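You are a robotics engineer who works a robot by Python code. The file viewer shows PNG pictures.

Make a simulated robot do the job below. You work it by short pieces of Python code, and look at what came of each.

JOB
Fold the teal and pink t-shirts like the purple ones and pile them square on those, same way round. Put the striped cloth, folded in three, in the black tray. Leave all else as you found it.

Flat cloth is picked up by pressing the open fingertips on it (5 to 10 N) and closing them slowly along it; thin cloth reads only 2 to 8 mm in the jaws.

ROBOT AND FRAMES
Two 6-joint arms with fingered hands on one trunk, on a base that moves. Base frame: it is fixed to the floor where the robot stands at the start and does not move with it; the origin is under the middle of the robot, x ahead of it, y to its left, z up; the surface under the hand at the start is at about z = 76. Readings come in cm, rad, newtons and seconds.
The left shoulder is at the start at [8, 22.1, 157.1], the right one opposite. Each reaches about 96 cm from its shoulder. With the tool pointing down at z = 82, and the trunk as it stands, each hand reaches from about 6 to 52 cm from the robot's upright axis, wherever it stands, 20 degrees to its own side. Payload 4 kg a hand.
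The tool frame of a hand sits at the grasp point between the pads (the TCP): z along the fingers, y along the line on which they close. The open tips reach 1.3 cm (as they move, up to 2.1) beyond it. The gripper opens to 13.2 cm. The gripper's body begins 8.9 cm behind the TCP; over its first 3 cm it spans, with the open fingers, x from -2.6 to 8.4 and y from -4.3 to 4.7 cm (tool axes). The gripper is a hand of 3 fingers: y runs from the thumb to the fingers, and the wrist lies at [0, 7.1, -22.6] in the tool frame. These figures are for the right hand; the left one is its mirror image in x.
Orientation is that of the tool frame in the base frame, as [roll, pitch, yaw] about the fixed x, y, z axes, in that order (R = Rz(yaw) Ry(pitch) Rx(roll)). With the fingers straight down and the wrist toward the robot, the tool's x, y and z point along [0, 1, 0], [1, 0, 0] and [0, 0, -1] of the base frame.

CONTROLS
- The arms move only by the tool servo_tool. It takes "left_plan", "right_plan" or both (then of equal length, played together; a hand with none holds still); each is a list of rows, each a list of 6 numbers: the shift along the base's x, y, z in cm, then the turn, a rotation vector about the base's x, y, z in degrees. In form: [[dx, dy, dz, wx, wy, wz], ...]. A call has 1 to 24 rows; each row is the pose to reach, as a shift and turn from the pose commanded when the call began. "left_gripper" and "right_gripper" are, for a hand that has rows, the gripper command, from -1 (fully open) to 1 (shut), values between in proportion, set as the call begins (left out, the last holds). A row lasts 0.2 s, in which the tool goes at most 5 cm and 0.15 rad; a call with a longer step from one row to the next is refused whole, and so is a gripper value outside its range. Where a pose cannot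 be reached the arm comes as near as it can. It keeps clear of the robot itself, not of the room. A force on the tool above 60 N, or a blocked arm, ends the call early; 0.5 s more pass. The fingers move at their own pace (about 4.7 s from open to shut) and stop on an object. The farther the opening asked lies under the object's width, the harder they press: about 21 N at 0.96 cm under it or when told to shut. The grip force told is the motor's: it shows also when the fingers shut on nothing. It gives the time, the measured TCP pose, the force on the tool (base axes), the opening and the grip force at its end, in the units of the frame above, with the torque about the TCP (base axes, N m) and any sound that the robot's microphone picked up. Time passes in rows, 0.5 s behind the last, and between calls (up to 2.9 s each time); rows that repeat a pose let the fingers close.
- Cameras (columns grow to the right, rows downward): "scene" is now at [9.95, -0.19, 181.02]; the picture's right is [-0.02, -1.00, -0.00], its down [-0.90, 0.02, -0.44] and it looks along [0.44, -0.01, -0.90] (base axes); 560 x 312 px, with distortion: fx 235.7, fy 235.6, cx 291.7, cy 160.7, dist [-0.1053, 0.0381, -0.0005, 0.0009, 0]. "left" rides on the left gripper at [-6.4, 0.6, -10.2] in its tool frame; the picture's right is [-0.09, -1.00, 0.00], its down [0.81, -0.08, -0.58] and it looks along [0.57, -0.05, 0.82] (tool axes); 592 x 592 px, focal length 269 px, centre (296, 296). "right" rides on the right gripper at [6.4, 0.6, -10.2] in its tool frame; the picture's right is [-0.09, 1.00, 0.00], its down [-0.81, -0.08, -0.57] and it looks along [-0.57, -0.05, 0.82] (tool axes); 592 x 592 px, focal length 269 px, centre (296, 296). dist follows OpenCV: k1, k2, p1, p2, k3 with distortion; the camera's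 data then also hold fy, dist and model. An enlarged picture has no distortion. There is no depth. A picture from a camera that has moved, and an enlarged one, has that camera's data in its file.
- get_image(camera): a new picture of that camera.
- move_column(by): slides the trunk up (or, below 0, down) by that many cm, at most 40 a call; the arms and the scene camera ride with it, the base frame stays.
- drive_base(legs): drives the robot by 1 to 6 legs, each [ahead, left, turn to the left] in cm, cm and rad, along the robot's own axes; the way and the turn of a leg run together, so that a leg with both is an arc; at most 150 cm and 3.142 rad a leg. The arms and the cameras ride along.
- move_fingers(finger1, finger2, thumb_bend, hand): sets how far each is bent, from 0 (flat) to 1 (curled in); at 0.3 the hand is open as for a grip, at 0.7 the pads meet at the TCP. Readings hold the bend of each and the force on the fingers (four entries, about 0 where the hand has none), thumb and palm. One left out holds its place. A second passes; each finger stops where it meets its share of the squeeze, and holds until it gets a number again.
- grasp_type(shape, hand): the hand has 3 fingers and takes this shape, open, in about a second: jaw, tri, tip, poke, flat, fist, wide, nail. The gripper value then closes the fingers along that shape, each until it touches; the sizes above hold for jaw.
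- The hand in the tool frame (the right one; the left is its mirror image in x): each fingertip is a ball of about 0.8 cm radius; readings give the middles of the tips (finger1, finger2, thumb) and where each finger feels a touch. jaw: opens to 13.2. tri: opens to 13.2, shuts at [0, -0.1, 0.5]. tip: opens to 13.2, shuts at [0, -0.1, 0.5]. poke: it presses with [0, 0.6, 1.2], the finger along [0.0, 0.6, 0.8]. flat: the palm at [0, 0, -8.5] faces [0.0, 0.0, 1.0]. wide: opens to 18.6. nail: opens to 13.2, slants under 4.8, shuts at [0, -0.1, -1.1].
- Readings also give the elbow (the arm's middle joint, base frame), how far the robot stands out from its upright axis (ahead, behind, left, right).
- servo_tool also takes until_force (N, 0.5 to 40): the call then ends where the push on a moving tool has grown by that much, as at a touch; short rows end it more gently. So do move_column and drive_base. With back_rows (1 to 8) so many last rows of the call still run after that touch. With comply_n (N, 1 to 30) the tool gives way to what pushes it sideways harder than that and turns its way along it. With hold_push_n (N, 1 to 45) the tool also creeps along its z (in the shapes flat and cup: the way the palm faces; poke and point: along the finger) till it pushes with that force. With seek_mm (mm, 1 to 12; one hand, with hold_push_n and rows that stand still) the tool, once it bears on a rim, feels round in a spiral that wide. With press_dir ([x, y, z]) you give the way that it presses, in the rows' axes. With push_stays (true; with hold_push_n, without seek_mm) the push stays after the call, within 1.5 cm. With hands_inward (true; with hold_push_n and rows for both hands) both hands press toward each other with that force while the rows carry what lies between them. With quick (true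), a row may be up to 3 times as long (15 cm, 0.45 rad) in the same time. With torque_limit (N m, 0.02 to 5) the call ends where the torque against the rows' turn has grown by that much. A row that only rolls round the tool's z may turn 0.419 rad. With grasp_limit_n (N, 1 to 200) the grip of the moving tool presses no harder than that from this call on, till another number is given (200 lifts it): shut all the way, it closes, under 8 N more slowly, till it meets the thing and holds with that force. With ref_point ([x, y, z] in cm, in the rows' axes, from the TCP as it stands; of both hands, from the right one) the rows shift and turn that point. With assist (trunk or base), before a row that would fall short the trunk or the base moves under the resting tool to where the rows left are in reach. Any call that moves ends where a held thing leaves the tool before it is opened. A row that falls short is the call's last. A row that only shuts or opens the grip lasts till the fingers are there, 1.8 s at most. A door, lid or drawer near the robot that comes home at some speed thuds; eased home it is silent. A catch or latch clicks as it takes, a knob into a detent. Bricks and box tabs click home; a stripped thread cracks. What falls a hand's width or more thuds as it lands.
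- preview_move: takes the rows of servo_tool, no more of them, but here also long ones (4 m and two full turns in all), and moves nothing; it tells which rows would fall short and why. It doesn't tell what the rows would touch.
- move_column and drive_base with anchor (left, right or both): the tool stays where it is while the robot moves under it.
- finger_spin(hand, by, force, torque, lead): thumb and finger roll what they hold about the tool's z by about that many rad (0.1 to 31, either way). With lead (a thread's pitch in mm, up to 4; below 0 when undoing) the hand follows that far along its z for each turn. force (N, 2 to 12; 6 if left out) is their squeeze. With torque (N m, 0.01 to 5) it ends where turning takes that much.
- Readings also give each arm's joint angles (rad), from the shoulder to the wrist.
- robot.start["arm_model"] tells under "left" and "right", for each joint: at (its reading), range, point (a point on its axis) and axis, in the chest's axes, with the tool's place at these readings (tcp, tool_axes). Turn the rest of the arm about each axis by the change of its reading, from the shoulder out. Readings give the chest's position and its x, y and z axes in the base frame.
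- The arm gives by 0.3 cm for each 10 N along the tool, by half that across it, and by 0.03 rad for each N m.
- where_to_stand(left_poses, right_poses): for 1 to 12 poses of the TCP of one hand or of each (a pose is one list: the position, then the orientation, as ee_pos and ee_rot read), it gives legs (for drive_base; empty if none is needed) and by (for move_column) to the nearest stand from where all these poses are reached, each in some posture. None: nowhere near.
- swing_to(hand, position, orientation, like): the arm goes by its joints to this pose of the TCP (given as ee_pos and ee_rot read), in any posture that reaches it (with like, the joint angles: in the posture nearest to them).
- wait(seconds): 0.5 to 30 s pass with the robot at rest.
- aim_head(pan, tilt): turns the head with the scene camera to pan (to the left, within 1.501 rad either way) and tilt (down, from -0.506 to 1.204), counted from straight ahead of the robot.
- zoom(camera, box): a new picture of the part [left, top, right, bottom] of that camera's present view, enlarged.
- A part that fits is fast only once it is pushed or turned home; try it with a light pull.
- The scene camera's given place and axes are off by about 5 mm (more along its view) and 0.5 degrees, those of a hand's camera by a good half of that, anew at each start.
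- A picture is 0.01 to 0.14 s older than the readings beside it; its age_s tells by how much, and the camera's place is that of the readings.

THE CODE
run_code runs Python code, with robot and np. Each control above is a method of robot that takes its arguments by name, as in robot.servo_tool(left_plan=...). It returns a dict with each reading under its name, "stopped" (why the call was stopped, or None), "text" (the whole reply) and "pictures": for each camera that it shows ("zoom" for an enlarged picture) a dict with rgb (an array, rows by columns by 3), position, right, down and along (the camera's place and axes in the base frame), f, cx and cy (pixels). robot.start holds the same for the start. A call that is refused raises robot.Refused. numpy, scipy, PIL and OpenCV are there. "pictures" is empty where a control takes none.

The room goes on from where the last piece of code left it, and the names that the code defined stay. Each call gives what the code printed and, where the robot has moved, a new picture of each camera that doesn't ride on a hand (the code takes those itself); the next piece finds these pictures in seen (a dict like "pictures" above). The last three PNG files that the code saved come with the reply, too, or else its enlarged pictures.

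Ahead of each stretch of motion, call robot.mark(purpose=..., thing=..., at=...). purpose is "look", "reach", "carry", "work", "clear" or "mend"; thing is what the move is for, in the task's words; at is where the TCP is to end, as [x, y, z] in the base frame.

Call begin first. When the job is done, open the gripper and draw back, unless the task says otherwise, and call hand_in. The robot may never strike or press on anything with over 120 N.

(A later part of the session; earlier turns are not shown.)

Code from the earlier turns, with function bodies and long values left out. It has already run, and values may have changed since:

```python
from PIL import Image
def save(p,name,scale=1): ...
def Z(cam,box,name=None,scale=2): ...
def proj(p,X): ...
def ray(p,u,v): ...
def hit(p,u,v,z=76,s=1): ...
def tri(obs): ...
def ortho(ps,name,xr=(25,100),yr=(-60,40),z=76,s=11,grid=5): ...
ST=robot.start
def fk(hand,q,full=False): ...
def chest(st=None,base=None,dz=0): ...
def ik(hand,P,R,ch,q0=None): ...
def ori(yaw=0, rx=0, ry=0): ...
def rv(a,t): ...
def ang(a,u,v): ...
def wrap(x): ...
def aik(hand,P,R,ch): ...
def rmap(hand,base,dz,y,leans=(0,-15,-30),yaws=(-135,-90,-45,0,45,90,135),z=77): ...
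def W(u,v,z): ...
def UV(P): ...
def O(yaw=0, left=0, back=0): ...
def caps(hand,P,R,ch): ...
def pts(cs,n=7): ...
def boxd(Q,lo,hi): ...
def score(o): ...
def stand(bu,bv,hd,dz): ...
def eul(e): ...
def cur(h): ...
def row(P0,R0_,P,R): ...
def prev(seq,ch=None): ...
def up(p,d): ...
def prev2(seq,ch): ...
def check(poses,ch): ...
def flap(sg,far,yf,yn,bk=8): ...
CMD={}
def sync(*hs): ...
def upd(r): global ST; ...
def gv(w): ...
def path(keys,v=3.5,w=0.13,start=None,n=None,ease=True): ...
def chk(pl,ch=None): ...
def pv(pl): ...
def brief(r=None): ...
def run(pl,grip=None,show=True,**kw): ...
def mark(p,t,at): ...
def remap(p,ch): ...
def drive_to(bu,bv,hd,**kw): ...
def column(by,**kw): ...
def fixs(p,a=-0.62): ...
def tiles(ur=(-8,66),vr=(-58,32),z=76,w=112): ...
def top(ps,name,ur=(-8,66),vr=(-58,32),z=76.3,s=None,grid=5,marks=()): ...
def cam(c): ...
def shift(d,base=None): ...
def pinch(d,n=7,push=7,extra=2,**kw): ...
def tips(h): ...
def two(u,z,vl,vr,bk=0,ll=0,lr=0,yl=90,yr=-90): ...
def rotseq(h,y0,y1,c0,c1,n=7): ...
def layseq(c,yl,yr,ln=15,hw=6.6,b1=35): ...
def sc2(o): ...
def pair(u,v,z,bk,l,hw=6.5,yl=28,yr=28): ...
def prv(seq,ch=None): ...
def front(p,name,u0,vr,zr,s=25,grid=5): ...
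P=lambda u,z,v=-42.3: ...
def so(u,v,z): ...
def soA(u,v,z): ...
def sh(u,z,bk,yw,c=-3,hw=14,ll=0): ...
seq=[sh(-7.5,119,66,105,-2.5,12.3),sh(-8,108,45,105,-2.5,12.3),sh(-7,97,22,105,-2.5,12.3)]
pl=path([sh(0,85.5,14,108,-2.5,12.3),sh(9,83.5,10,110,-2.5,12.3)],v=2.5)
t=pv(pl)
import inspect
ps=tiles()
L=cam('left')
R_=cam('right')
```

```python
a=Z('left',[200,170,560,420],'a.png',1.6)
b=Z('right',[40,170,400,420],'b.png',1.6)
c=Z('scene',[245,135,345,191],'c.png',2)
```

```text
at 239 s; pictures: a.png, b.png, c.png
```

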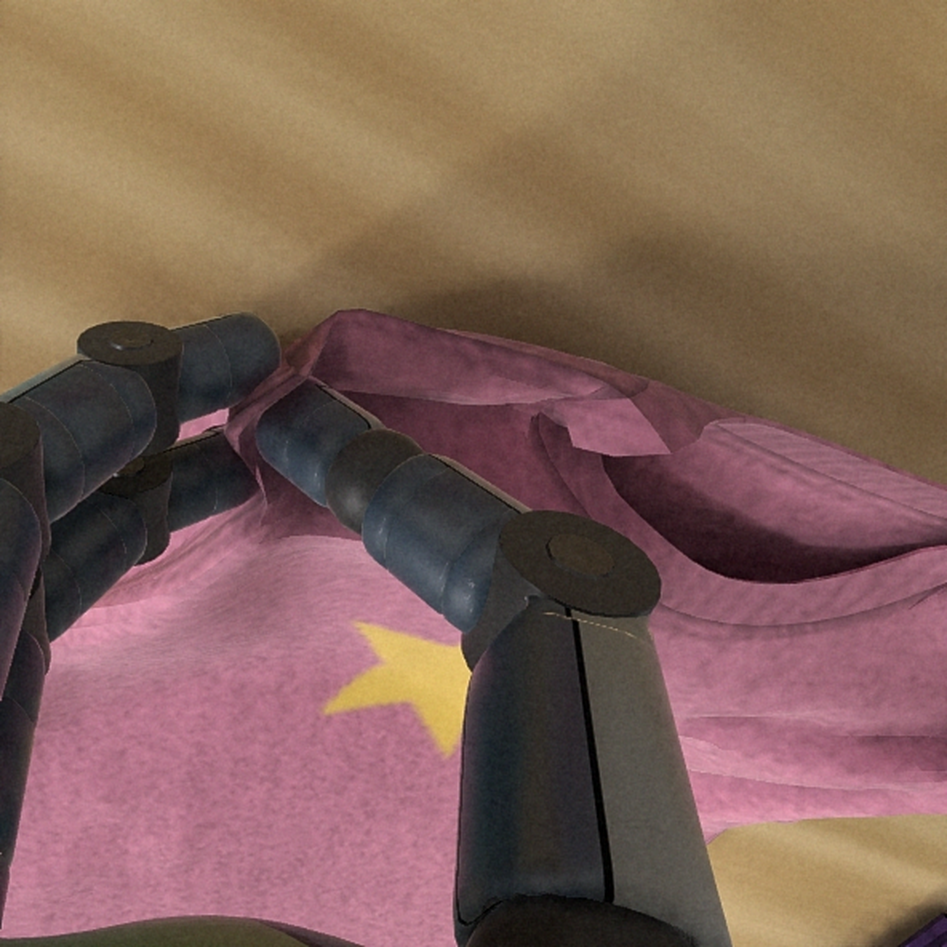

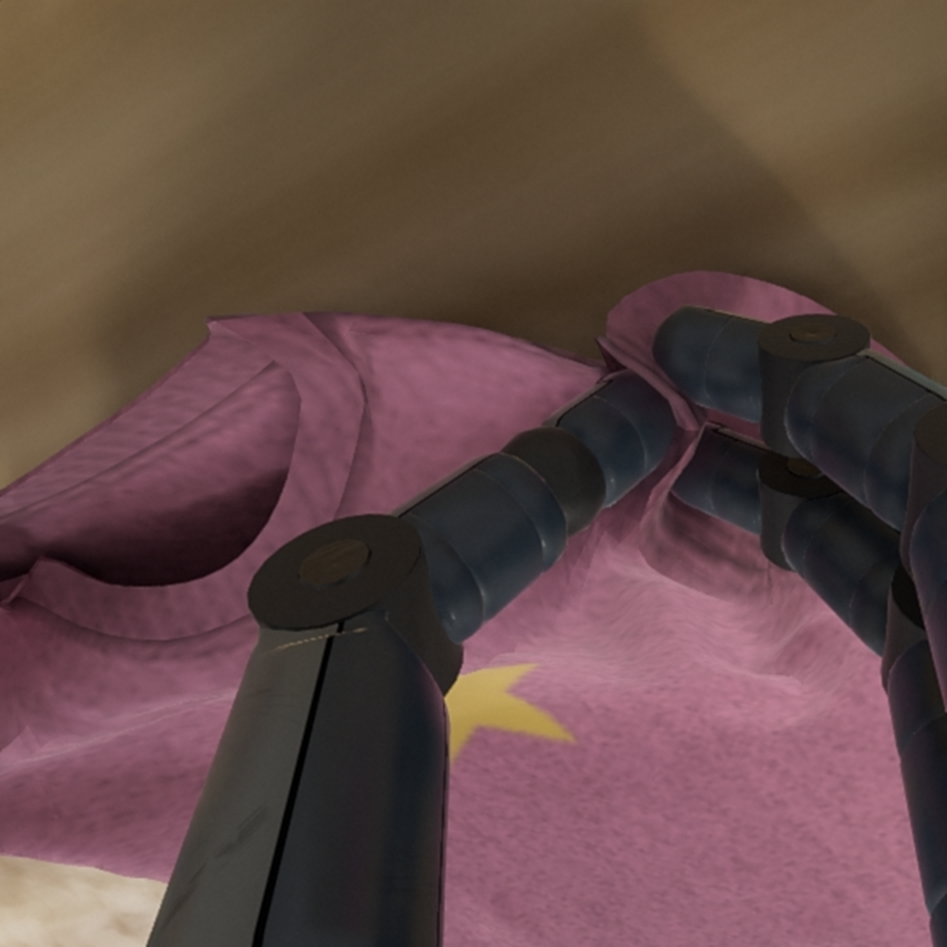

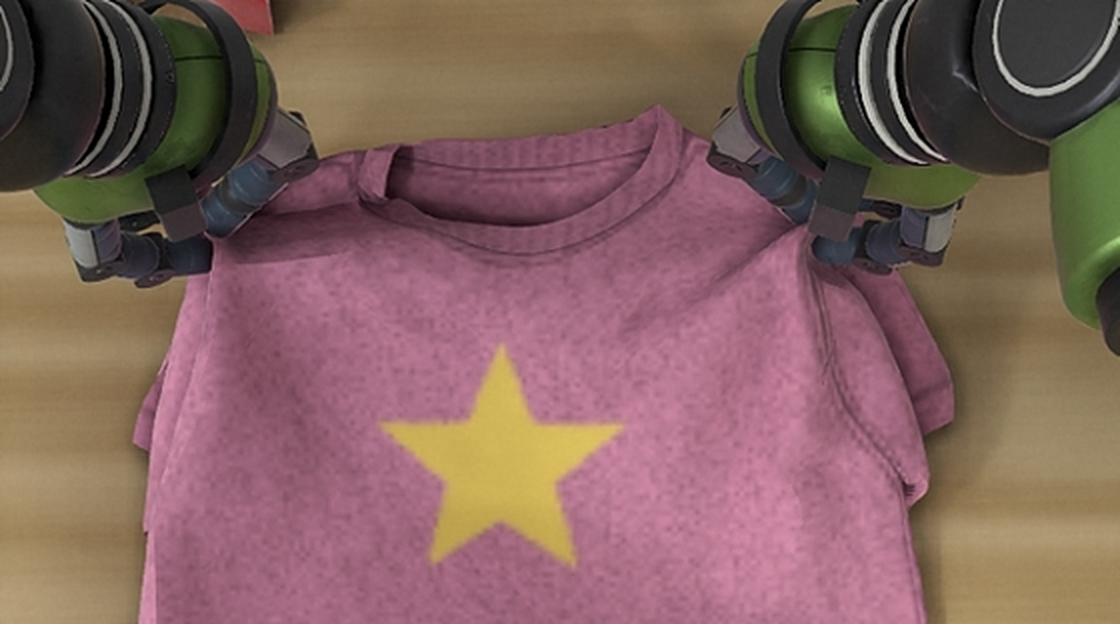

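```python
mark('carry','pink t-shirt',W(35.6,-3,79.4))
pl=path([sh(34.6,81.2,8,108,c=-2.95,hw=12.7),sh(35.6,79.4,4,105,c=-2.95,hw=12.8)],v=1.6)
print(chk(pl)); print(pv(pl))
```

```text
(4, {})
every row is in reach
at 239 s; pictures: scene
```

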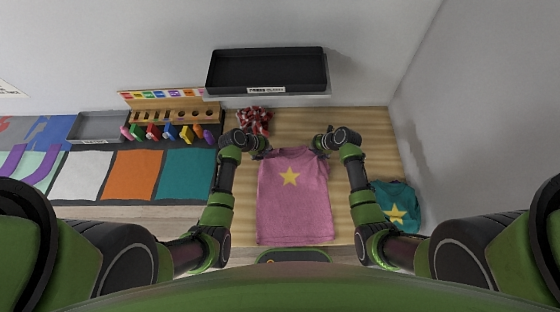

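```python
r=run(pl)
mark('clear','pink t-shirt',W(35,-3,85))
a=dict(CMD)
r=run([shift({'left':(0,.3*k,0),'right':(0,-.3*k,0)},a) for k in (1,2,3)]+[shift({'left':(0,1,.2),'right':(0,-1,.2)},a)],grip={'left':3,'right':3},show=False)
r=run(path([sh(35.6,83,4,103,c=-2.95,hw=13.8),sh(34.5,86,6,98,c=-2.95,hw=13.8)],v=2.5))
ps=tiles((-6,48),(-28,20))
top(ps,'t.png',(-6,48),(-28,20),z=76.6)
L=cam('left');R_=cam('right')
Image.fromarray(np.hstack([L['rgb'],R_['rgb']]).astype(np.uint8)).save('h.png')
```

```text
t=240.1 stop=None
 l uvz=[35.38  9.83 79.54] F=[-1.3, -0.9, -0.2] w=0.00 ff=20.8 fing=[0.0, 0.1, 0.0, 0.0, 0.0, 0.0]
 r uvz=[ 35.37 -15.73  79.58] F=[0.2, 0.9, -0.6] w=0.00 ff=20.7 fing=[0.0, 0.0, 0.0, 0.1, 0.0, 0.0]
t=243.5 stop=None
 l uvz=[34.34 10.85 86.11] F=[-0.2, -0.3, -0.5] w=3.19 ff=0.0 fing=[0.0, 0.0, 0.0, 0.1, 0.0, 0.0]
 r uvz=[ 34.31 -16.78  86.13] F=[0.6, 0.4, -0.6] w=3.17 ff=0.0 fing=[0.1, 0.0, 0.1, 0.0, 0.0, 0.0]
at 243 s; pictures: scene, t.png, h.png
```

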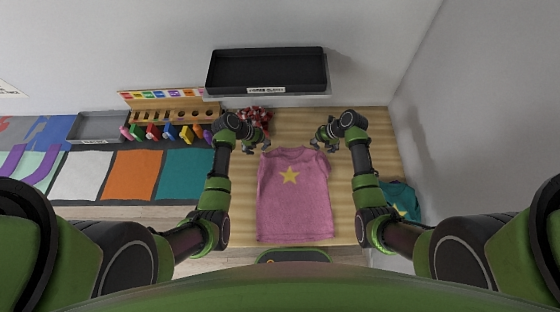

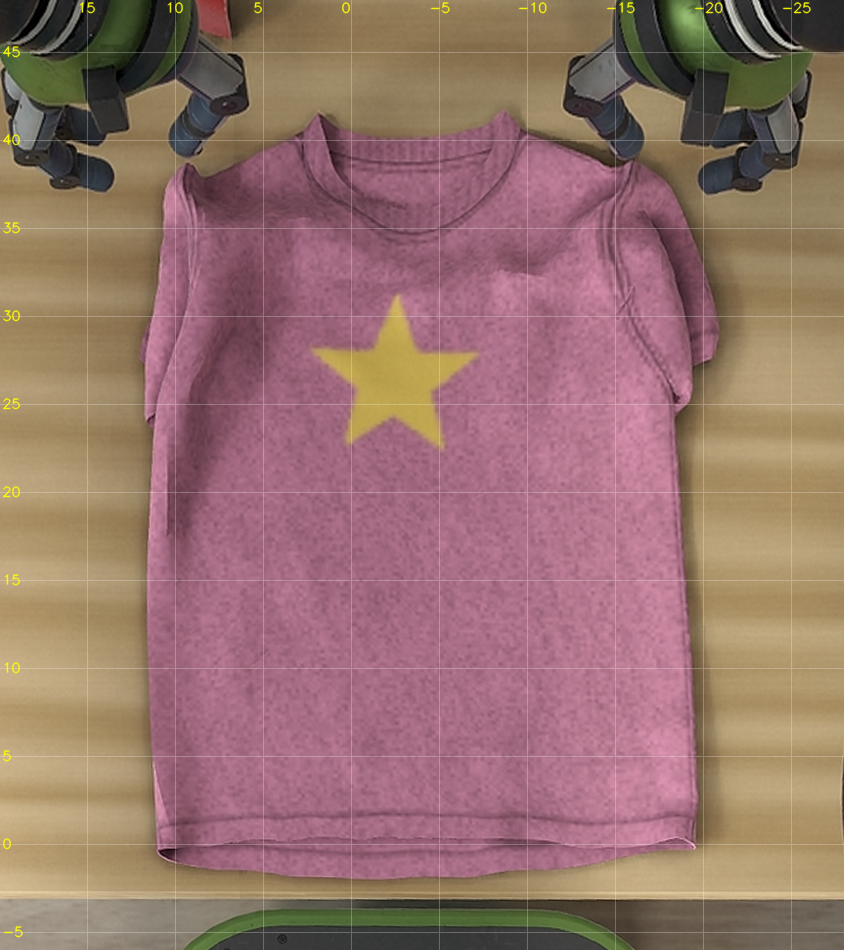

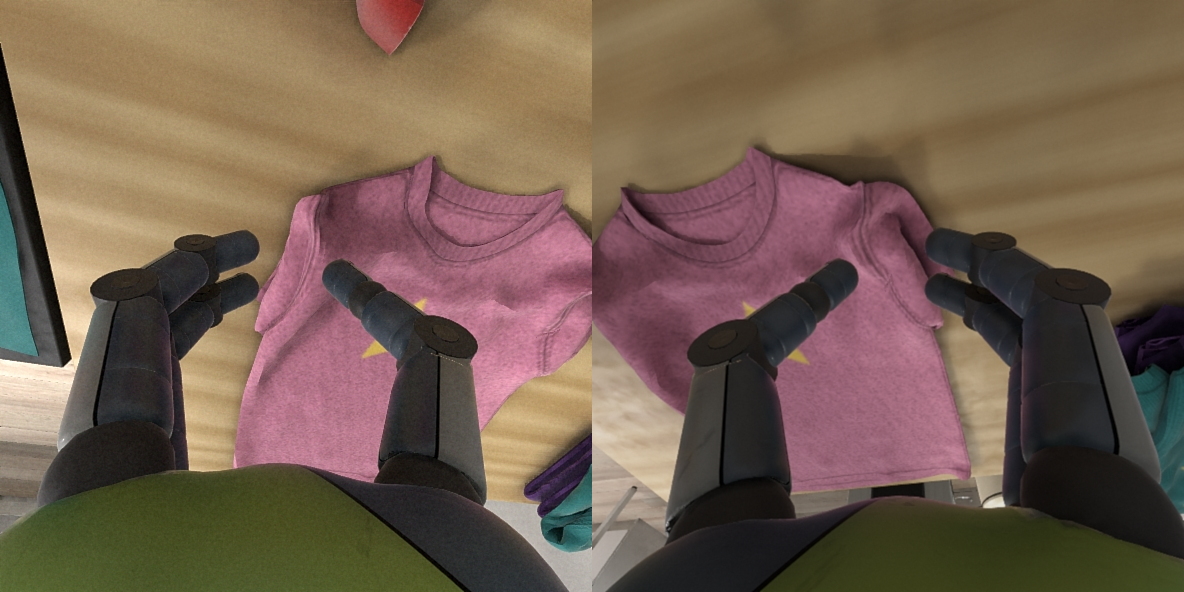

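```python
def side(far,near,sg,vf,vn,dv,z,lean,yf,yn,bf=0,bn=0,uf=36.5,un=2.8):
    return {far:(W(uf,vf+sg*dv,z),O(yf,sg*lean,bf)),near:(W(un,vn+sg*dv,z),O(yn,sg*lean,bn))}
ch0=chest()
import itertools
def seqs(far,near,sg,vf,vn,yf,yn,bf,bn,ln=35):
    return [side(far,near,sg,vf,vn,0,77.6,0,yf,yn,bf*.3,bn*.3),side(far,near,sg,vf,vn,-11,93,5,yf,yn,bf,bn),side(far,near,sg,vf,vn,-3,85,ln*.7,yf,yn,bf,bn),side(far,near,sg,vf,vn,4,78.8,ln,yf,yn,bf,bn)]
for sg,vf,vn in((1,5.3,4),(-1,-11.9,-12)):
  for far,near in(('left','right'),('right','left')):
    for yf,yn in itertools.product((90,-90),(90,-90)):
        best=None
        for bf,bn in itertools.product((0,20),(0,-15,15)):
            try:
                os_=[check(p,ch0) for p in seqs(far,near,sg,vf,vn,yf,yn,bf,bn)]
            except Exception as e:
                continue
            sc=min(score(o) for o in os_)
            if best is None or sc>best[0]: best=(sc,bf,bn,[min(((v*30 if k[1:]=='j' else v),k) for k,v in o.items() if k[1:]!='i') for o in os_])
        print(sg,far,yf,yn,best)
```

```text
1 left 90 90 (-13.2, 0, 15, [(0.3, 'rj'), (-10.799999999999999, 'rj'), (-12.6, 'rj'), (-13.2, 'rj')])
1 left 90 -90 (-0.8999999999999999, 20, 0, [(5.0, 'lshelf'), (1.9, 'lshelf'), (3.1, 'arms'), (-0.8999999999999999, 'lj')])
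1 left -90 90 (-13.2, 0, 15, [(-1.7999999999999998, 'lj'), (-10.799999999999999, 'rj'), (-12.6, 'rj'), (-13.2, 'rj')])
1 left -90 -90 (-1.4, 20, 15, [(5.0, 'lshelf'), (5.0, 'arms'), (-0.4, 'arms'), (-1.4, 'arms')])
1 right 90 90 (-52.2, 20, 0, [(-17.099999999999998, 'rj'), (-0.3, 'arms'), (-16.8, 'rj'), (-52.2, 'rj')])
1 right 90 -90 (-52.2, 20, 0, [(-17.099999999999998, 'rj'), (-11.1, 'lj'), (-16.8, 'rj'), (-52.2, 'rj')])
1 right -90 90 (-13.8, 20, 0, [(5.0, 'rshelf'), (1.9, 'rshelf'), (8.0, 'rshelf'), (-13.8, 'rj')])
1 right -90 -90 (-13.8, 20, 0, [(2.1, 'lj'), (-11.1, 'lj'), (2.5, 'arms'), (-13.8, 'rj')])
-1 left 90 90 (-14.1, 20, 0, [(2.6999999999999997, 'rj'), (-10.799999999999999, 'rj'), (3.8, 'arms'), (-14.1, 'lj')])
-1 left 90 -90 (-14.1, 20, 0, [(5.0, 'lshelf'), (1.9, 'lshelf'), (8.0, 'lshelf'), (-14.1, 'lj')])
-1 left -90 90 (-52.5, 20, 0, [(-17.4, 'lj'), (-10.799999999999999, 'rj'), (-17.099999999999998, 'lj'), (-52.5, 'lj')])
-1 left -90 -90 (-52.5, 20, 0, [(-17.4, 'lj'), (0.8, 'arms'), (-17.099999999999998, 'lj'), (-52.5, 'lj')])
-1 right 90 90 (-1.7999999999999998, 0, 0, [(-1.7999999999999998, 'rj'), (1.1, 'rshelf'), (-1.3, 'arms'), (2.1, 'arms')])
-1 right 90 -90 (-16.5, 0, 15, [(-1.7999999999999998, 'rj'), (-11.4, 'lj'), (-12.299999999999999, 'lj'), (-16.5, 'lj')])
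-1 right -90 90 (-1.2, 20, 0, [(5.1, 'rshelf'), (1.9, 'rshelf'), (1.6, 'arms'), (-1.2, 'rj')])
-1 right -90 -90 (-16.5, 0, 15, [(0.3, 'lj'), (-11.4, 'lj'), (-12.299999999999999, 'lj'), (-16.5, 'lj')])
at 243 s; pictures: none, as the robot has not moved
```

```python
import time
t0=time.time(); res=[]
for bu,bv,hd,dz in itertools.product((-20,-24),(-3,5,13),(0,-12,-24),(-10,-4)):
    ch=stand(bu,bv,hd,dz)
    best=None
    for bf,bn in ((15,0),(25,-10),(25,10)):
        try: os_=[check(p,ch) for p in seqs('left','right',1,5.3,4,90,-90,bf,bn)]
        except Exception as e: continue
        w=[min(((round(v*30,1) if k[1:]=='j' else v),k) for k,v in o.items() if k[1:]!='i' and 'shelf' not in k) for o in os_]
        sc=min(w)[0]
        if best is None or sc>best[0]: best=(sc,bf,bn,w)
    if best: res.append((best[0],bu,bv,hd,dz)+best[1:])
res.sort(key=lambda x:-x[0])
for x in res[:14]: print(x)
print([x for x in res if x[1:4]==(-24,-3,0)])
print(time.time()-t0)
```

```text
(5.4, -20, 13, 0, -10, 15, 0, [(8.3, 'ltab'), (5.4, 'rbody'), (10.6, 'rbody'), (6.3, 'rbody')])
(5.1, -20, 13, -12, -10, 15, 0, [(8.3, 'ltab'), (6.0, 'rj'), (8.6, 'rbody'), (5.1, 'rbody')])
(5.1, -24, 13, -12, -10, 15, 0, [(8.3, 'ltab'), (5.1, 'rj'), (8.1, 'rbody'), (5.9, 'rbody')])
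(4.9, -20, 5, 0, -10, 15, 0, [(8.3, 'ltab'), (6.6, 'rj'), (7.7, 'rbody'), (4.9, 'rbody')])
(4.8, -20, 13, -24, -4, 25, -10, [(8.2, 'ltab'), (5.1, 'rj'), (7.2, 'rbody'), (4.8, 'rbody')])
(4.8, -24, 13, -24, -10, 15, 0, [(8.3, 'ltab'), (4.8, 'rj'), (7.2, 'rbody'), (4.8, 'rbody')])
(4.6, -24, 5, -12, -10, 15, 0, [(7.9, 'rbody'), (9.3, 'rbody'), (6.5, 'rbody'), (4.6, 'arms')])
(4.0, -20, 13, -24, -10, 15, 0, [(8.3, 'ltab'), (5.1, 'rj'), (6.9, 'rbody'), (4.0, 'rbody')])
(3.8, -20, 5, -24, -4, 25, -10, [(6.6, 'rbody'), (8.7, 'rbody'), (5.3, 'arms'), (3.8, 'arms')])
(3.3, -20, -3, 0, -10, 15, 0, [(7.0, 'rbody'), (8.4, 'rj'), (3.3, 'arms'), (4.1, 'rbody')])
(2.7, -20, 5, -12, -10, 25, 10, [(8.2, 'ltab'), (7.5, 'rj'), (6.3, 'rbody'), (2.7, 'rbody')])
(2.0, -24, -3, -12, -10, 15, 0, [(6.4, 'rbody'), (8.1, 'rbody'), (2.0, 'arms'), (3.8, 'arms')])
(1.5, -24, 5, -24, -10, 15, 0, [(7.0, 'rbody'), (8.7, 'rbody'), (5.4, 'arms'), (1.5, 'arms')])
(0.9, -20, -3, -24, -4, 15, 0, [(4.5, 'rbody'), (6.9, 'rbody'), (0.9, 'arms'), (2.1, 'rbody')])
[(-2.7, -24, -3, 0, -10, 25, -10, [(7.6, 'rbody'), (8.1, 'arms'), (3.1, 'arms'), (-2.7, 'lj')]), (-16.5, -24, -3, 0, -4, 25, -10, [(-3.6, 'lj'), (9.2, 'rbody'), (4.0, 'arms'), (-16.5, 'lj')])]
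1.4077296257019043
at 243 s; pictures: none, as the robot has not moved
```

```python
def sidep(far,near,sg,vf,vn,dv,z,lf,ln,bf,bn,uf=36,un=2.8,yf=90,yn=90):
    return {far:(W(uf,vf+sg*dv,z),O(sg*yf,sg*lf,bf)),near:(W(un,vn+sg*dv,z),O(-sg*yn,sg*ln,bn))}
def foldseq(far,near,sg,vf,vn,uf=36,un=2.8,top_=-14.5,zt=92.6,end=5,LF=35,LN=35):
    f=lambda dv,z,lf,ln,bf,bn,e=0: sidep(far,near,sg,vf,vn,dv,z,lf,ln,bf,bn,uf+e/2,un-e/2)
    return [f(0,77.6,0,0,3,0),f(-3.5,82,0,0,8,0,.2),f(top_*.65,88.5,0,0,20,0,.4),f(top_,zt,3,3,28,0,.4),f(top_*.5,88.5,LF*.55,LN*.55,22,0,.4),f(0,83,LF*.9,LN*.9,15,0,.4),f(end,78.8,LF,LN,12,0,.4)]
for st in((-20,-1,0,-10),(-19,-1,0,-10),(-19,0,0,-12),(-19,2,0,-10),(-19,-1,0,-8),(-23.1,-3.25,0,-10)):
    ch=stand(*st)
    for args in(('left','right',1,5.3,3.8),('right','left',-1,-7,-7)):
        sq=foldseq(*args)
        os_=[check(p,ch) for p in sq]
        print(st,args[0],[min(((round(v*30,1) if k[1:]=='j' else v),k) for k,v in o.items() if k[1:]!='i') for o in os_])
```

```text
(-20, -1, 0, -10) left [(4.4, 'lshelf'), (4.5, 'lshelf'), (4.7, 'lshelf'), (3.9, 'lshelf'), (5.3, 'lshelf'), (1.5, 'arms'), (4.1, 'rbody')]
(-20, -1, 0, -10) right [(4.4, 'rshelf'), (4.5, 'rshelf'), (4.7, 'rshelf'), (3.9, 'rshelf'), (5.3, 'rshelf'), (0.3, 'arms'), (4.0, 'lbody')]
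(-19, -1, 0, -10) left [(4.4, 'lshelf'), (4.5, 'lshelf'), (4.7, 'lshelf'), (3.9, 'lshelf'), (5.3, 'lshelf'), (1.4, 'arms'), (3.7, 'arms')]
(-19, -1, 0, -10) right [(4.4, 'rshelf'), (4.5, 'rshelf'), (4.7, 'rshelf'), (3.9, 'rshelf'), (5.3, 'rshelf'), (0.1, 'arms'), (2.9, 'arms')]
(-19, 0, 0, -12) left [(4.4, 'lshelf'), (4.5, 'lshelf'), (4.7, 'lshelf'), (3.9, 'lshelf'), (5.3, 'lshelf'), (1.4, 'arms'), (1.0, 'arms')]
(-19, 0, 0, -12) right [(4.4, 'rshelf'), (4.5, 'rshelf'), (4.7, 'rshelf'), (3.9, 'rshelf'), (5.3, 'rshelf'), (-1.2, 'arms'), (-0.3, 'arms')]
(-19, 2, 0, -10) left [(4.4, 'lshelf'), (4.5, 'lshelf'), (4.7, 'lshelf'), (3.9, 'lshelf'), (5.3, 'lshelf'), (3.2, 'arms'), (4.2, 'arms')]
(-19, 2, 0, -10) right [(4.4, 'rshelf'), (4.5, 'rshelf'), (4.7, 'rshelf'), (3.9, 'rshelf'), (5.0, 'arms'), (-1.6, 'arms'), (3.0, 'arms')]
(-19, -1, 0, -8) left [(4.4, 'lshelf'), (4.5, 'lshelf'), (4.7, 'lshelf'), (3.9, 'lshelf'), (5.3, 'lshelf'), (2.3, 'arms'), (-0.3, 'lj')]
(-19, -1, 0, -8) right [(4.4, 'rshelf'), (4.5, 'rshelf'), (4.7, 'rshelf'), (3.9, 'rshelf'), (5.3, 'rshelf'), (1.1, 'arms'), (-0.3, 'rj')]
(-23.1, -3.25, 0, -10) left [(4.4, 'lshelf'), (4.5, 'lshelf'), (4.7, 'lshelf'), (3.9, 'lshelf'), (5.3, 'lshelf'), (1.2, 'arms'), (-4.5, 'lj')]
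(-23.1, -3.25, 0, -10) right [(4.4, 'rshelf'), (4.5, 'rshelf'), (4.7, 'rshelf'), (3.9, 'rshelf'), (5.3, 'rshelf'), (2.2, 'arms'), (-3.0, 'rj')]
at 243 s; pictures: none, as the robot has not moved
```

```python
chA=stand(-20,1.5,0,-10.05)
sq=foldseq('left','right',1,5.3,3.8,LN=30)
above=up(sq[0],7)
print([min(((round(v*30,1) if k[1:]=='j' else v),k) for k,v in check(p,chA).items() if k[1:]!='i') for p in [above]+sq])
print(prv([above]+sq,chA))
print(chest()[0], chA[0])
```

```text
[(2.5, 'lshelf'), (4.4, 'lshelf'), (4.5, 'lshelf'), (4.7, 'lshelf'), (3.9, 'lshelf'), (5.3, 'lshelf'), (4.6, 'arms'), (4.6, 'rbody')]
every row is in reach
[ 15.08   3.26 147.02] [ 18.22897975   7.65121356 147.03      ]
at 243 s; pictures: scene
```

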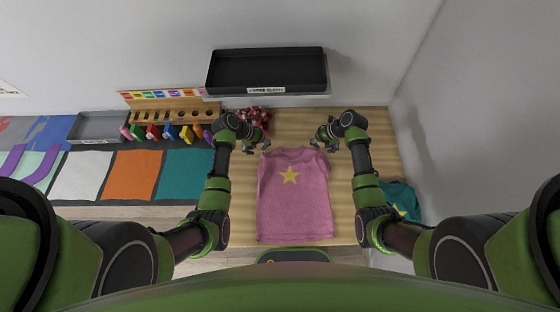

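```python
above=sidep('left','right',1,5.3,3.8,0,83.5,0,0,9,0)
tgt=remap(above,chA)
pl=path([tgt],v=3.6)
print(chk(pl))
mark('reach','pink t-shirt',W(36,5.3,77.6))
r=run(pl,grip={'left':3.3,'right':3.3})
r=drive_to(-20,1.5,0)
brief()
ps=tiles((-6,48),(-28,20))
top(ps,'t.png',(-6,48),(-28,20),z=76.6)
L=cam('left');R_=cam('right')
top(L,'a.png',(22,46),(-14,16),z=76.6,s=24,marks=[(36,5.3)])
top(R_,'b.png',(-6,18),(-14,16),z=76.6,s=24,marks=[(2.8,3.8)])
Image.fromarray(np.hstack([np.asarray(Image.open('a.png')),np.asarray(Image.open('b.png'))])).save('h.png')
```

```text
(12, {})
t=246.4 stop=None
 l uvz=[33.26  0.5  83.64] F=[-0.4, 0.0, -0.3] w=3.36 ff=0.2 fing=[0.1, 0.1, 0.0, 0.1, 0.0, 0.1]
 r uvz=[-0.09 -1.   83.69] F=[0.5, -0.1, -0.1] w=3.36 ff=0.2 fing=[0.0, 0.0, 0.0, 0.0, 0.0, 0.0]
base [-20.15   1.52   0.  ] -0.2744230849783027 None
t=248.4 stop=None
 l uvz=[36.36  5.22 83.66] F=[-0.2, -0.8, -0.4] w=3.36 ff=0.0 fing=[0.0, 0.0, 0.0, 0.0, 0.0, 0.1]
 r uvz=[ 3.02  3.73 83.69] F=[0.4, 0.2, -0.5] w=3.36 ff=0.1 fing=[0.0, 0.0, 0.1, 0.0, 0.1, 0.0]
at 248 s; pictures: scene, a.png, b.png, h.png
```

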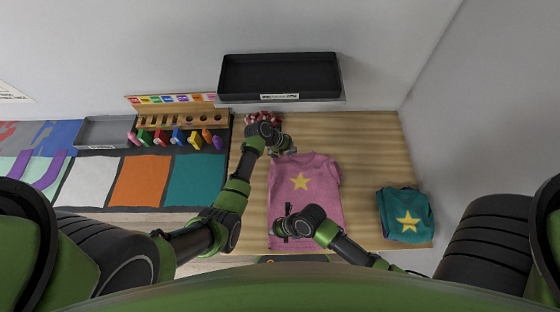

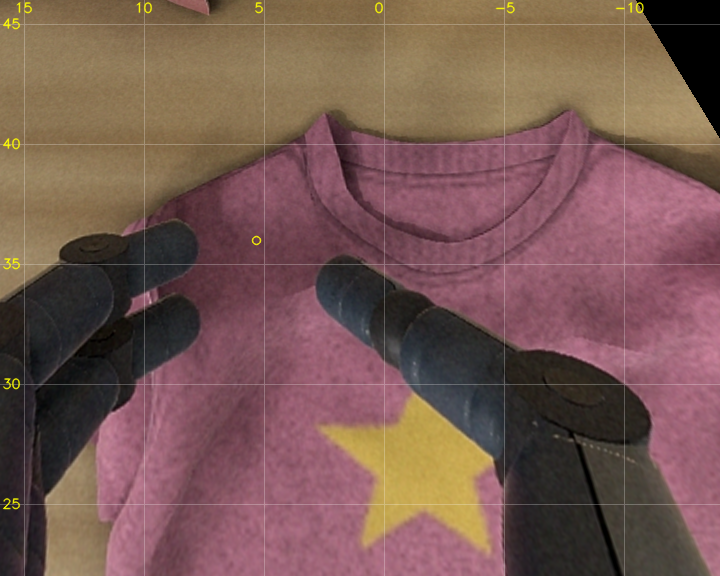

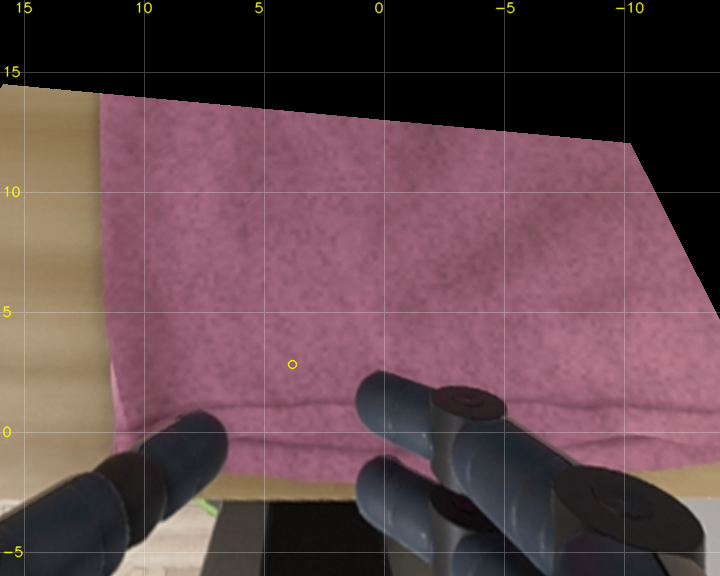

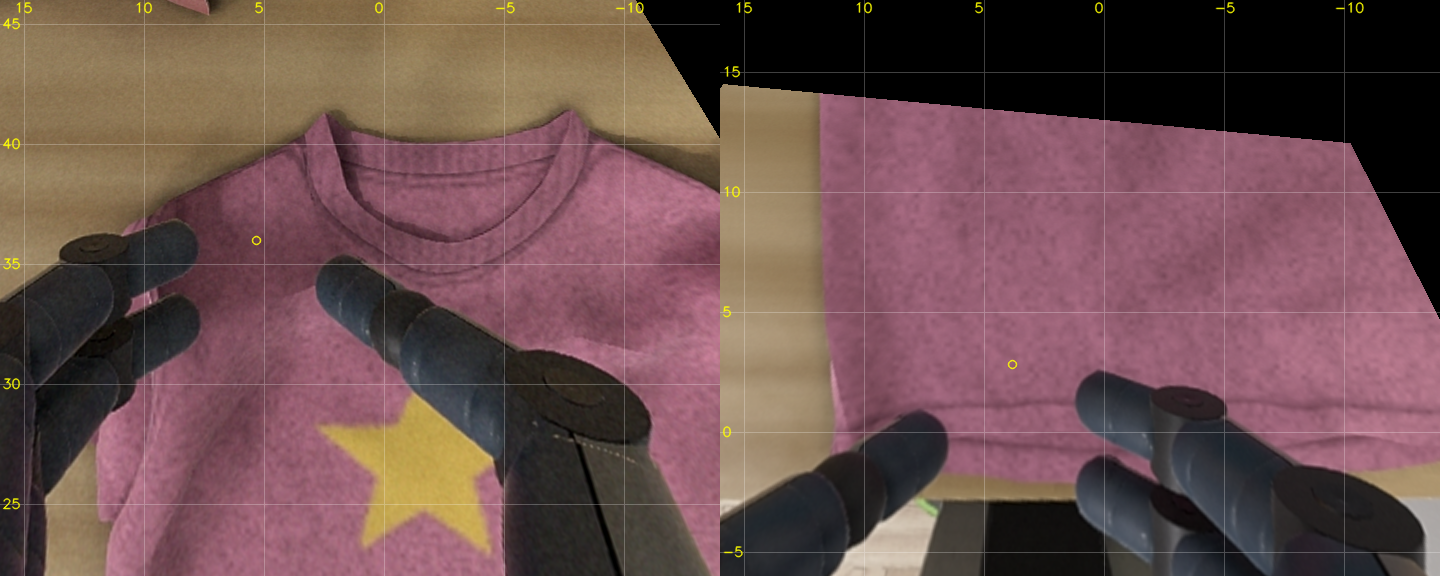

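```python
VF,VN,UF,UN=5.8,4.2,35.5,2.9
g=sidep('left','right',1,VF,VN,0,78.3,0,0,2,0,UF,UN)
r=run(path([g],v=1.8),show=False)
r=run([dict(CMD)]*6,hold_push_n=6)
print(tips('left'),tips('right'))
r=pinch({'left':(0,-1.3,0),'right':(0,-1.3,0)},n=7,push=7,extra=2)
a=Z('left',[120,130,480,490]);b=Z('right',[112,130,472,490])
Image.fromarray(np.hstack([a['rgb'],b['rgb']]).astype(np.uint8)).save('h.png')
```

```text
resync left 0.63
resync right 0.65
t=251.9 stop=None
 l uvz=[35.53  5.81 77.67] F=[-0.6, 0.1, 6.0] w=3.36 ff=0.1 fing=[0.0, 0.0, 0.1, 0.1, 0.1, 0.1]
 r uvz=[ 2.95  4.24 77.65] F=[-0.5, -1.8, 10.1] w=3.17 ff=0.0 fing=[0.1, 0.0, 0.1, 0.0, 0.0, 0.1]
[array([36.76,  8.33, 77.19]), array([34.3 ,  8.31, 77.11]), array([35.63,  3.35, 77.24])] [array([ 4.17,  1.78, 77.17]), array([ 1.74,  1.9 , 77.13]), array([ 2.94,  6.71, 77.22])]
resync left 0.13
resync right 0.11
t=254.3 stop=None
 l uvz=[35.65  4.56 77.7 ] F=[-0.4, 0.5, 5.8] w=0.00 ff=21.1 fing=[0.0, 0.1, 0.0, 0.1, 0.0, 0.0]
 r uvz=[ 2.98  3.04 77.62] F=[1.0, -0.2, 5.1] w=0.00 ff=21.2 fing=[0.1, 0.1, 0.1, 0.0, 0.1, 0.0]
at 256 s; pictures: scene, h.png
```

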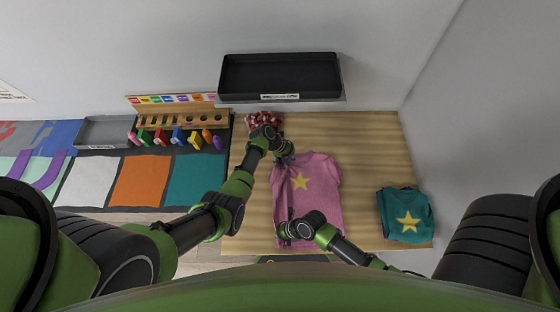

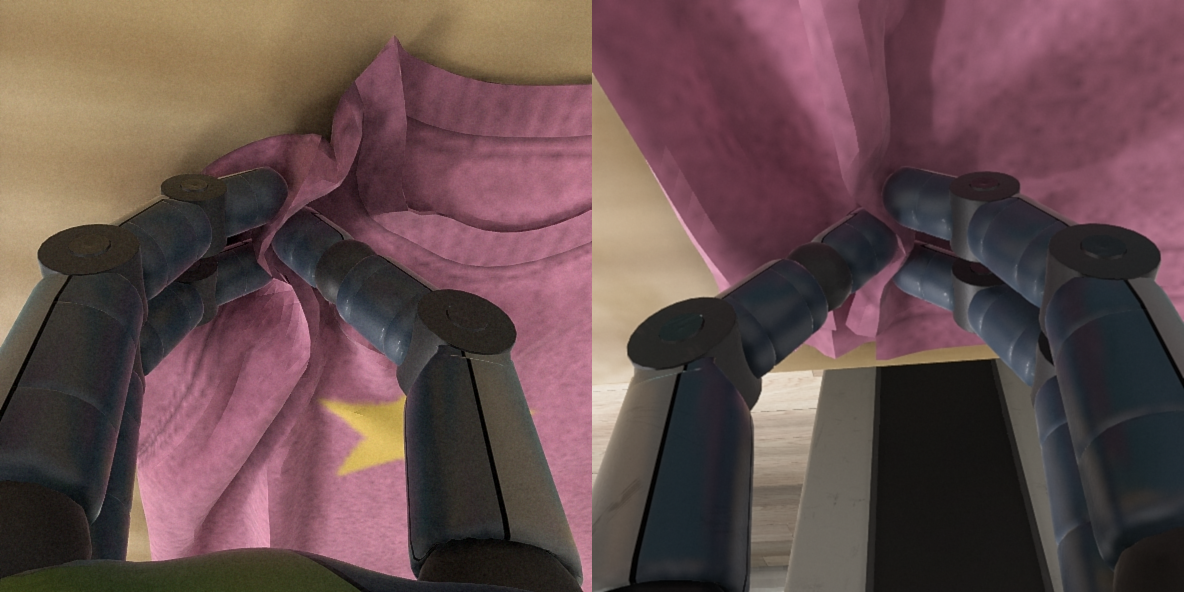

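```python
sq=foldseq('left','right',1,VF,VN,UF+.1,UN,LN=30)
mark('work','pink t-shirt',sq[-1]['left'][0])
pl=path(sq[1:4],v=2.6,w=.1)
print(chk(pl))
r=run(pl)
L=cam('left');R_=cam('right')
Image.fromarray(np.hstack([L['rgb'],R_['rgb']]).astype(np.uint8)).save('h.png')
c=Z('scene',[235,130,395,260],'c.png',2)
```

```text
(9, {'lshelf': (4.2, 6), 'rj': (0.23, 8, 3)})
t=259.4 stop=None
 l uvz=[35.74 -8.66 92.31] F=[-0.1, -1.1, -0.1] w=0.00 ff=20.6 fing=[0.1, 0.0, 0.1, 0.0, 0.1, 0.0]
 r uvz=[  2.66 -10.42  92.39] F=[1.0, 0.0, -0.7] w=0.00 ff=20.2 fing=[0.0, 0.1, 0.0, 0.0, 0.0, 0.1]
at 259 s; pictures: scene, h.png, c.png
```

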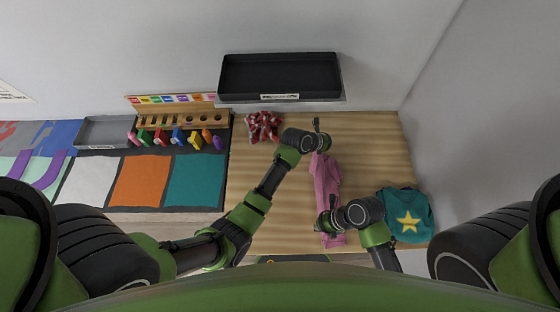

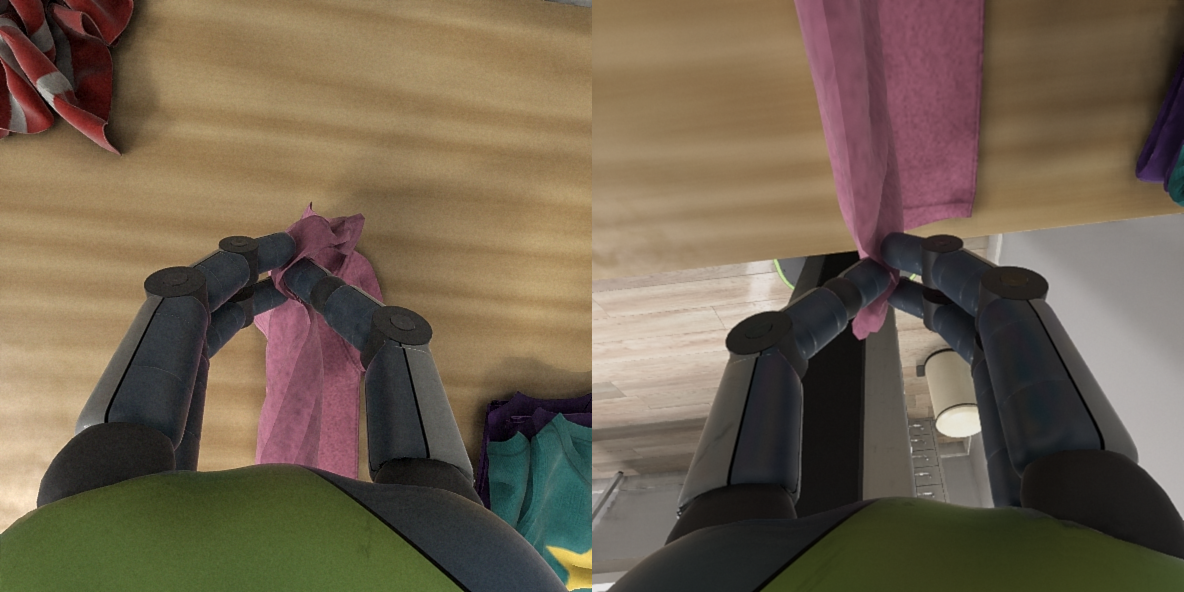

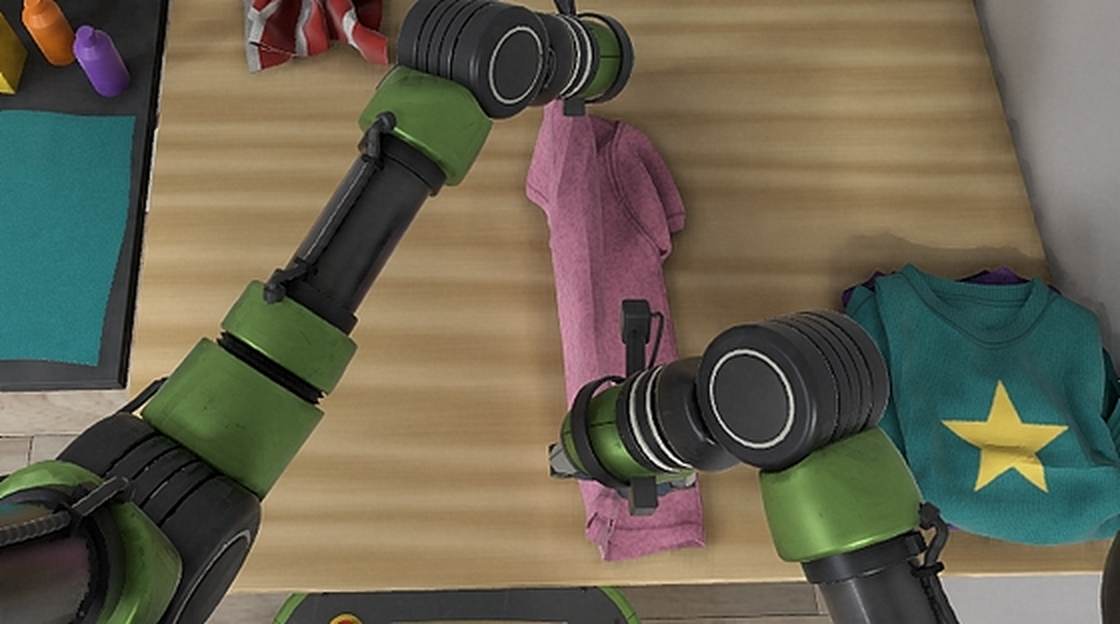

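```python
pl=path(sq[4:],v=2.2,w=.09)
print(chk(pl))
r=run(pl)
L=cam('left');R_=cam('right')
Image.fromarray(np.hstack([L['rgb'],R_['rgb']]).astype(np.uint8)).save('h.png')
ps=tiles((-6,48),(-24,22))
top(ps,'t.png',(-6,48),(-24,22),z=76.6)
```

```text
(12, {'lshelf': (4.2, 0), 'rbody': (4.5, 11), 'arms': (3.6, 9)})
t=263.1 stop=None
 l uvz=[35.7  10.89 78.54] F=[-1.8, -1.6, 0.8] w=0.00 ff=21.2 fing=[0.1, 0.0, 0.1, 0.0, 0.0, 0.1]
 r uvz=[ 2.67  9.15 78.56] F=[-0.5, -0.9, -0.2] w=0.00 ff=21.0 fing=[0.0, 0.0, 0.0, 0.0, 0.0, 0.0]
at 263 s; pictures: scene, h.png, t.png
```

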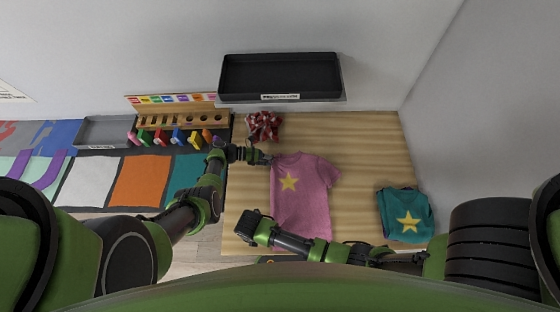

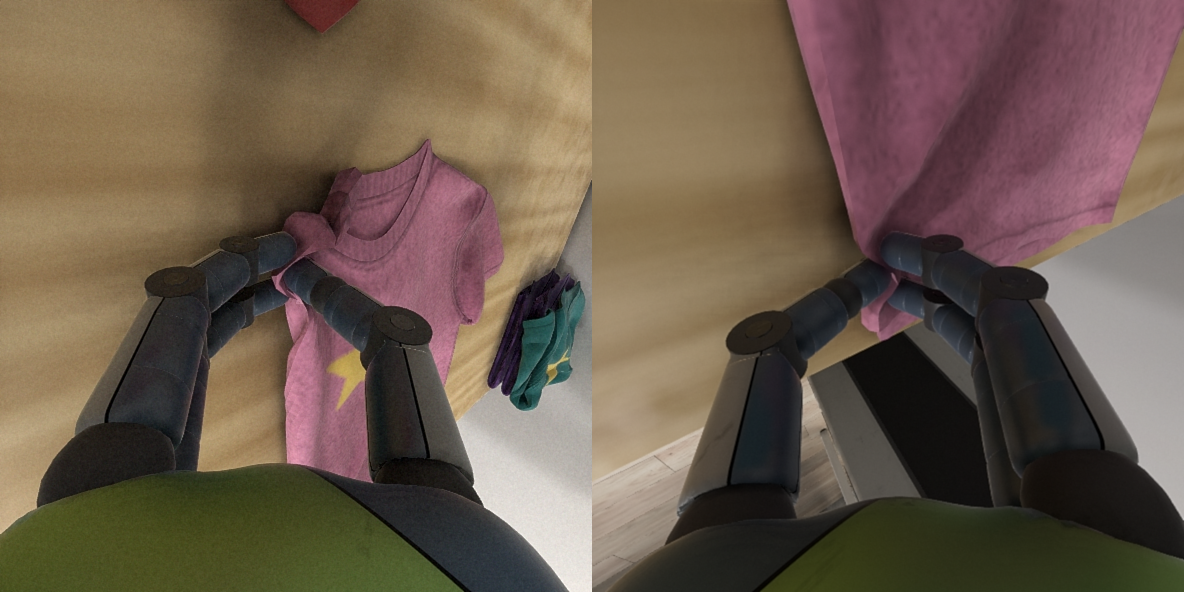

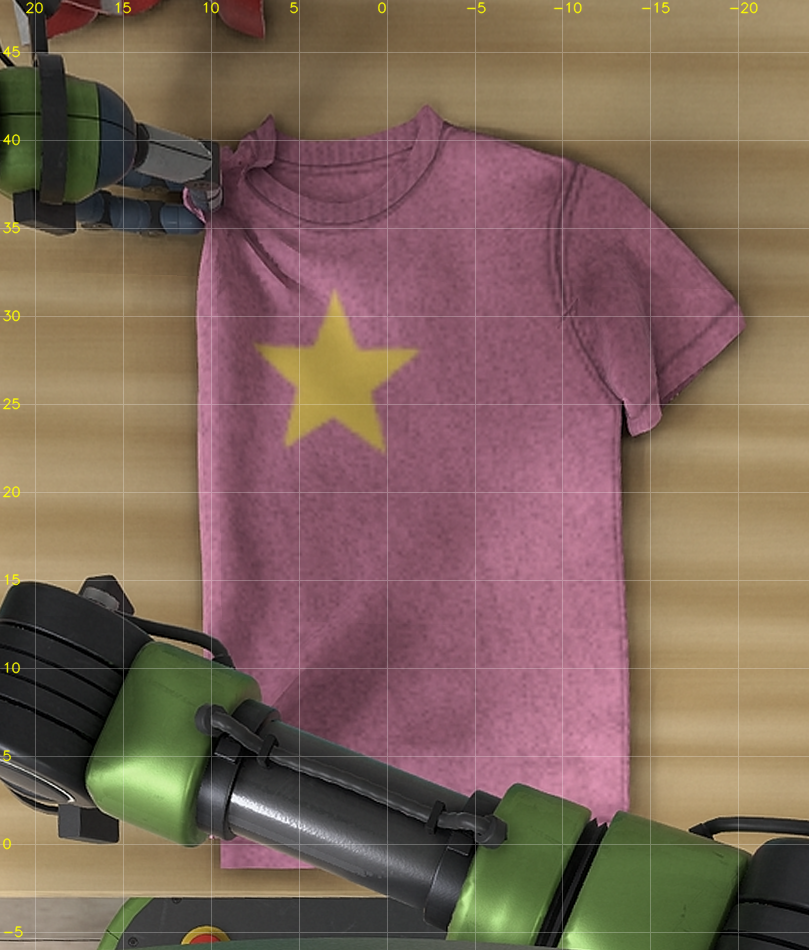

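```python
a0=dict(CMD)
def rel(a0,sg,leans,f):
    return shift({h:(0,-sg*1.65*np.cos(np.radians(l))*f,1.65*np.sin(np.radians(l))*f) for h,l in leans.items()},a0)
lean={'left':35,'right':30}
openrows=[rel(a0,1,lean,f) for f in (.15,.35,.55,.75,.9,1)]
chB=stand(-20,-3,0,-10.05)
aboveB=sidep('right','left',-1,-6.3,-6.3,0,83.5,0,0,9,0,35.5,2.9)
tg=remap(aboveB,chB)
k0={'left':(W(35.5,12.5,81.5),O(90,33,12)),'right':(W(2.8,10.3,81.5),O(-90,26,0))}
k1={'left':(W(33,15,85),O(90,22,12)),'right':(W(4,7,86),O(-90,12,0))}
k2={'left':(W(21,15,87),O(90,5,5)),'right':(W(14,-10,87),O(-90,0,3))}
k3={'left':(W(8,7,86),O(90,0,0)),'right':(W(28,-7,86),O(-90,0,8))}
pl=path([k0,k1,k2,k3,tg],v=3.8,w=.13,start=openrows[-1])
print(chk(openrows),chk(pl)); print(pv(openrows[-1:]+pl))
sqB=foldseq('right','left',-1,-6.3,-6.3,35.5,2.9,LN=30,top_=-13.5)
print([min(((round(v*30,1) if k[1:]=='j' else v),k) for k,v in check(p,chB).items() if k[1:]!='i') for p in [aboveB]+sqB])
print([min(((round(v*30,1) if k[1:]=='j' else v),k) for k,v in check(p,chest()).items() if k[1:]!='i') for p in [aboveB]+sqB])
```

```text
(6, {'rbody': (4.5, 0), 'arms': (4.4, 5)}) (17, {'rshelf': (4.9, 16), 'rbody': (4.5, 0), 'arms': (3.0, 0)})
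every row is in reach
[(5.3, 'rshelf'), (4.8, 'rshelf'), (5.0, 'rshelf'), (5.0, 'rshelf'), (4.4, 'rshelf'), (5.6, 'rshelf'), (3.3, 'arms'), (4.3, 'arms')]
[(5.3, 'rshelf'), (4.8, 'rshelf'), (5.0, 'rshelf'), (5.0, 'rshelf'), (4.4, 'rshelf'), (5.6, 'rshelf'), (0.5, 'arms'), (3.4, 'arms')]
at 263 s; pictures: scene
```

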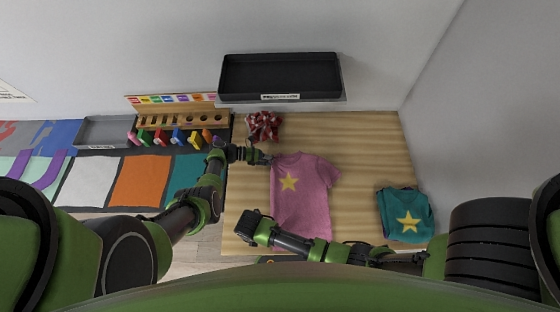

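```python
mark('clear','pink t-shirt',k1['left'][0])
r=run(openrows,grip={'left':3.3,'right':3.3},show=False)
mark('reach','pink t-shirt',W(35.5,-6.3,77.6))
r=run(pl)
r=drive_to(-20,-3,0)
ps=tiles((-6,48),(-24,22))
top(ps,'t.png',(-6,48),(-24,22),z=76.8)
L=cam('left');R_=cam('right')
top(R_,'a.png',(20,46),(-20,14),z=76.7,s=21,marks=[(35.5,-6.3)])
top(L,'b.png',(-8,18),(-20,14),z=76.7,s=21,marks=[(2.9,-6.3)])
Image.fromarray(np.hstack([np.asarray(Image.open('a.png')),np.asarray(Image.open('b.png'))])).save('h.png')
import os; os.remove('a.png'); os.remove('b.png')
```

```text
t=269.7 stop=None
 l uvz=[ 3.33 -1.63 83.3 ] F=[-0.3, 0.0, -0.6] w=3.34 ff=0.0 fing=[0.0, 0.0, 0.0, 0.0, 0.0, 0.0]
 r uvz=[35.93 -1.86 83.25] F=[0.0, 0.3, -0.8] w=3.32 ff=0.0 fing=[0.0, 0.0, 0.0, 0.1, 0.1, 0.1]
base [-19.54  -2.86   0.  ] 0.4704220486917674 None
at 272 s; pictures: scene, t.png, h.png
```

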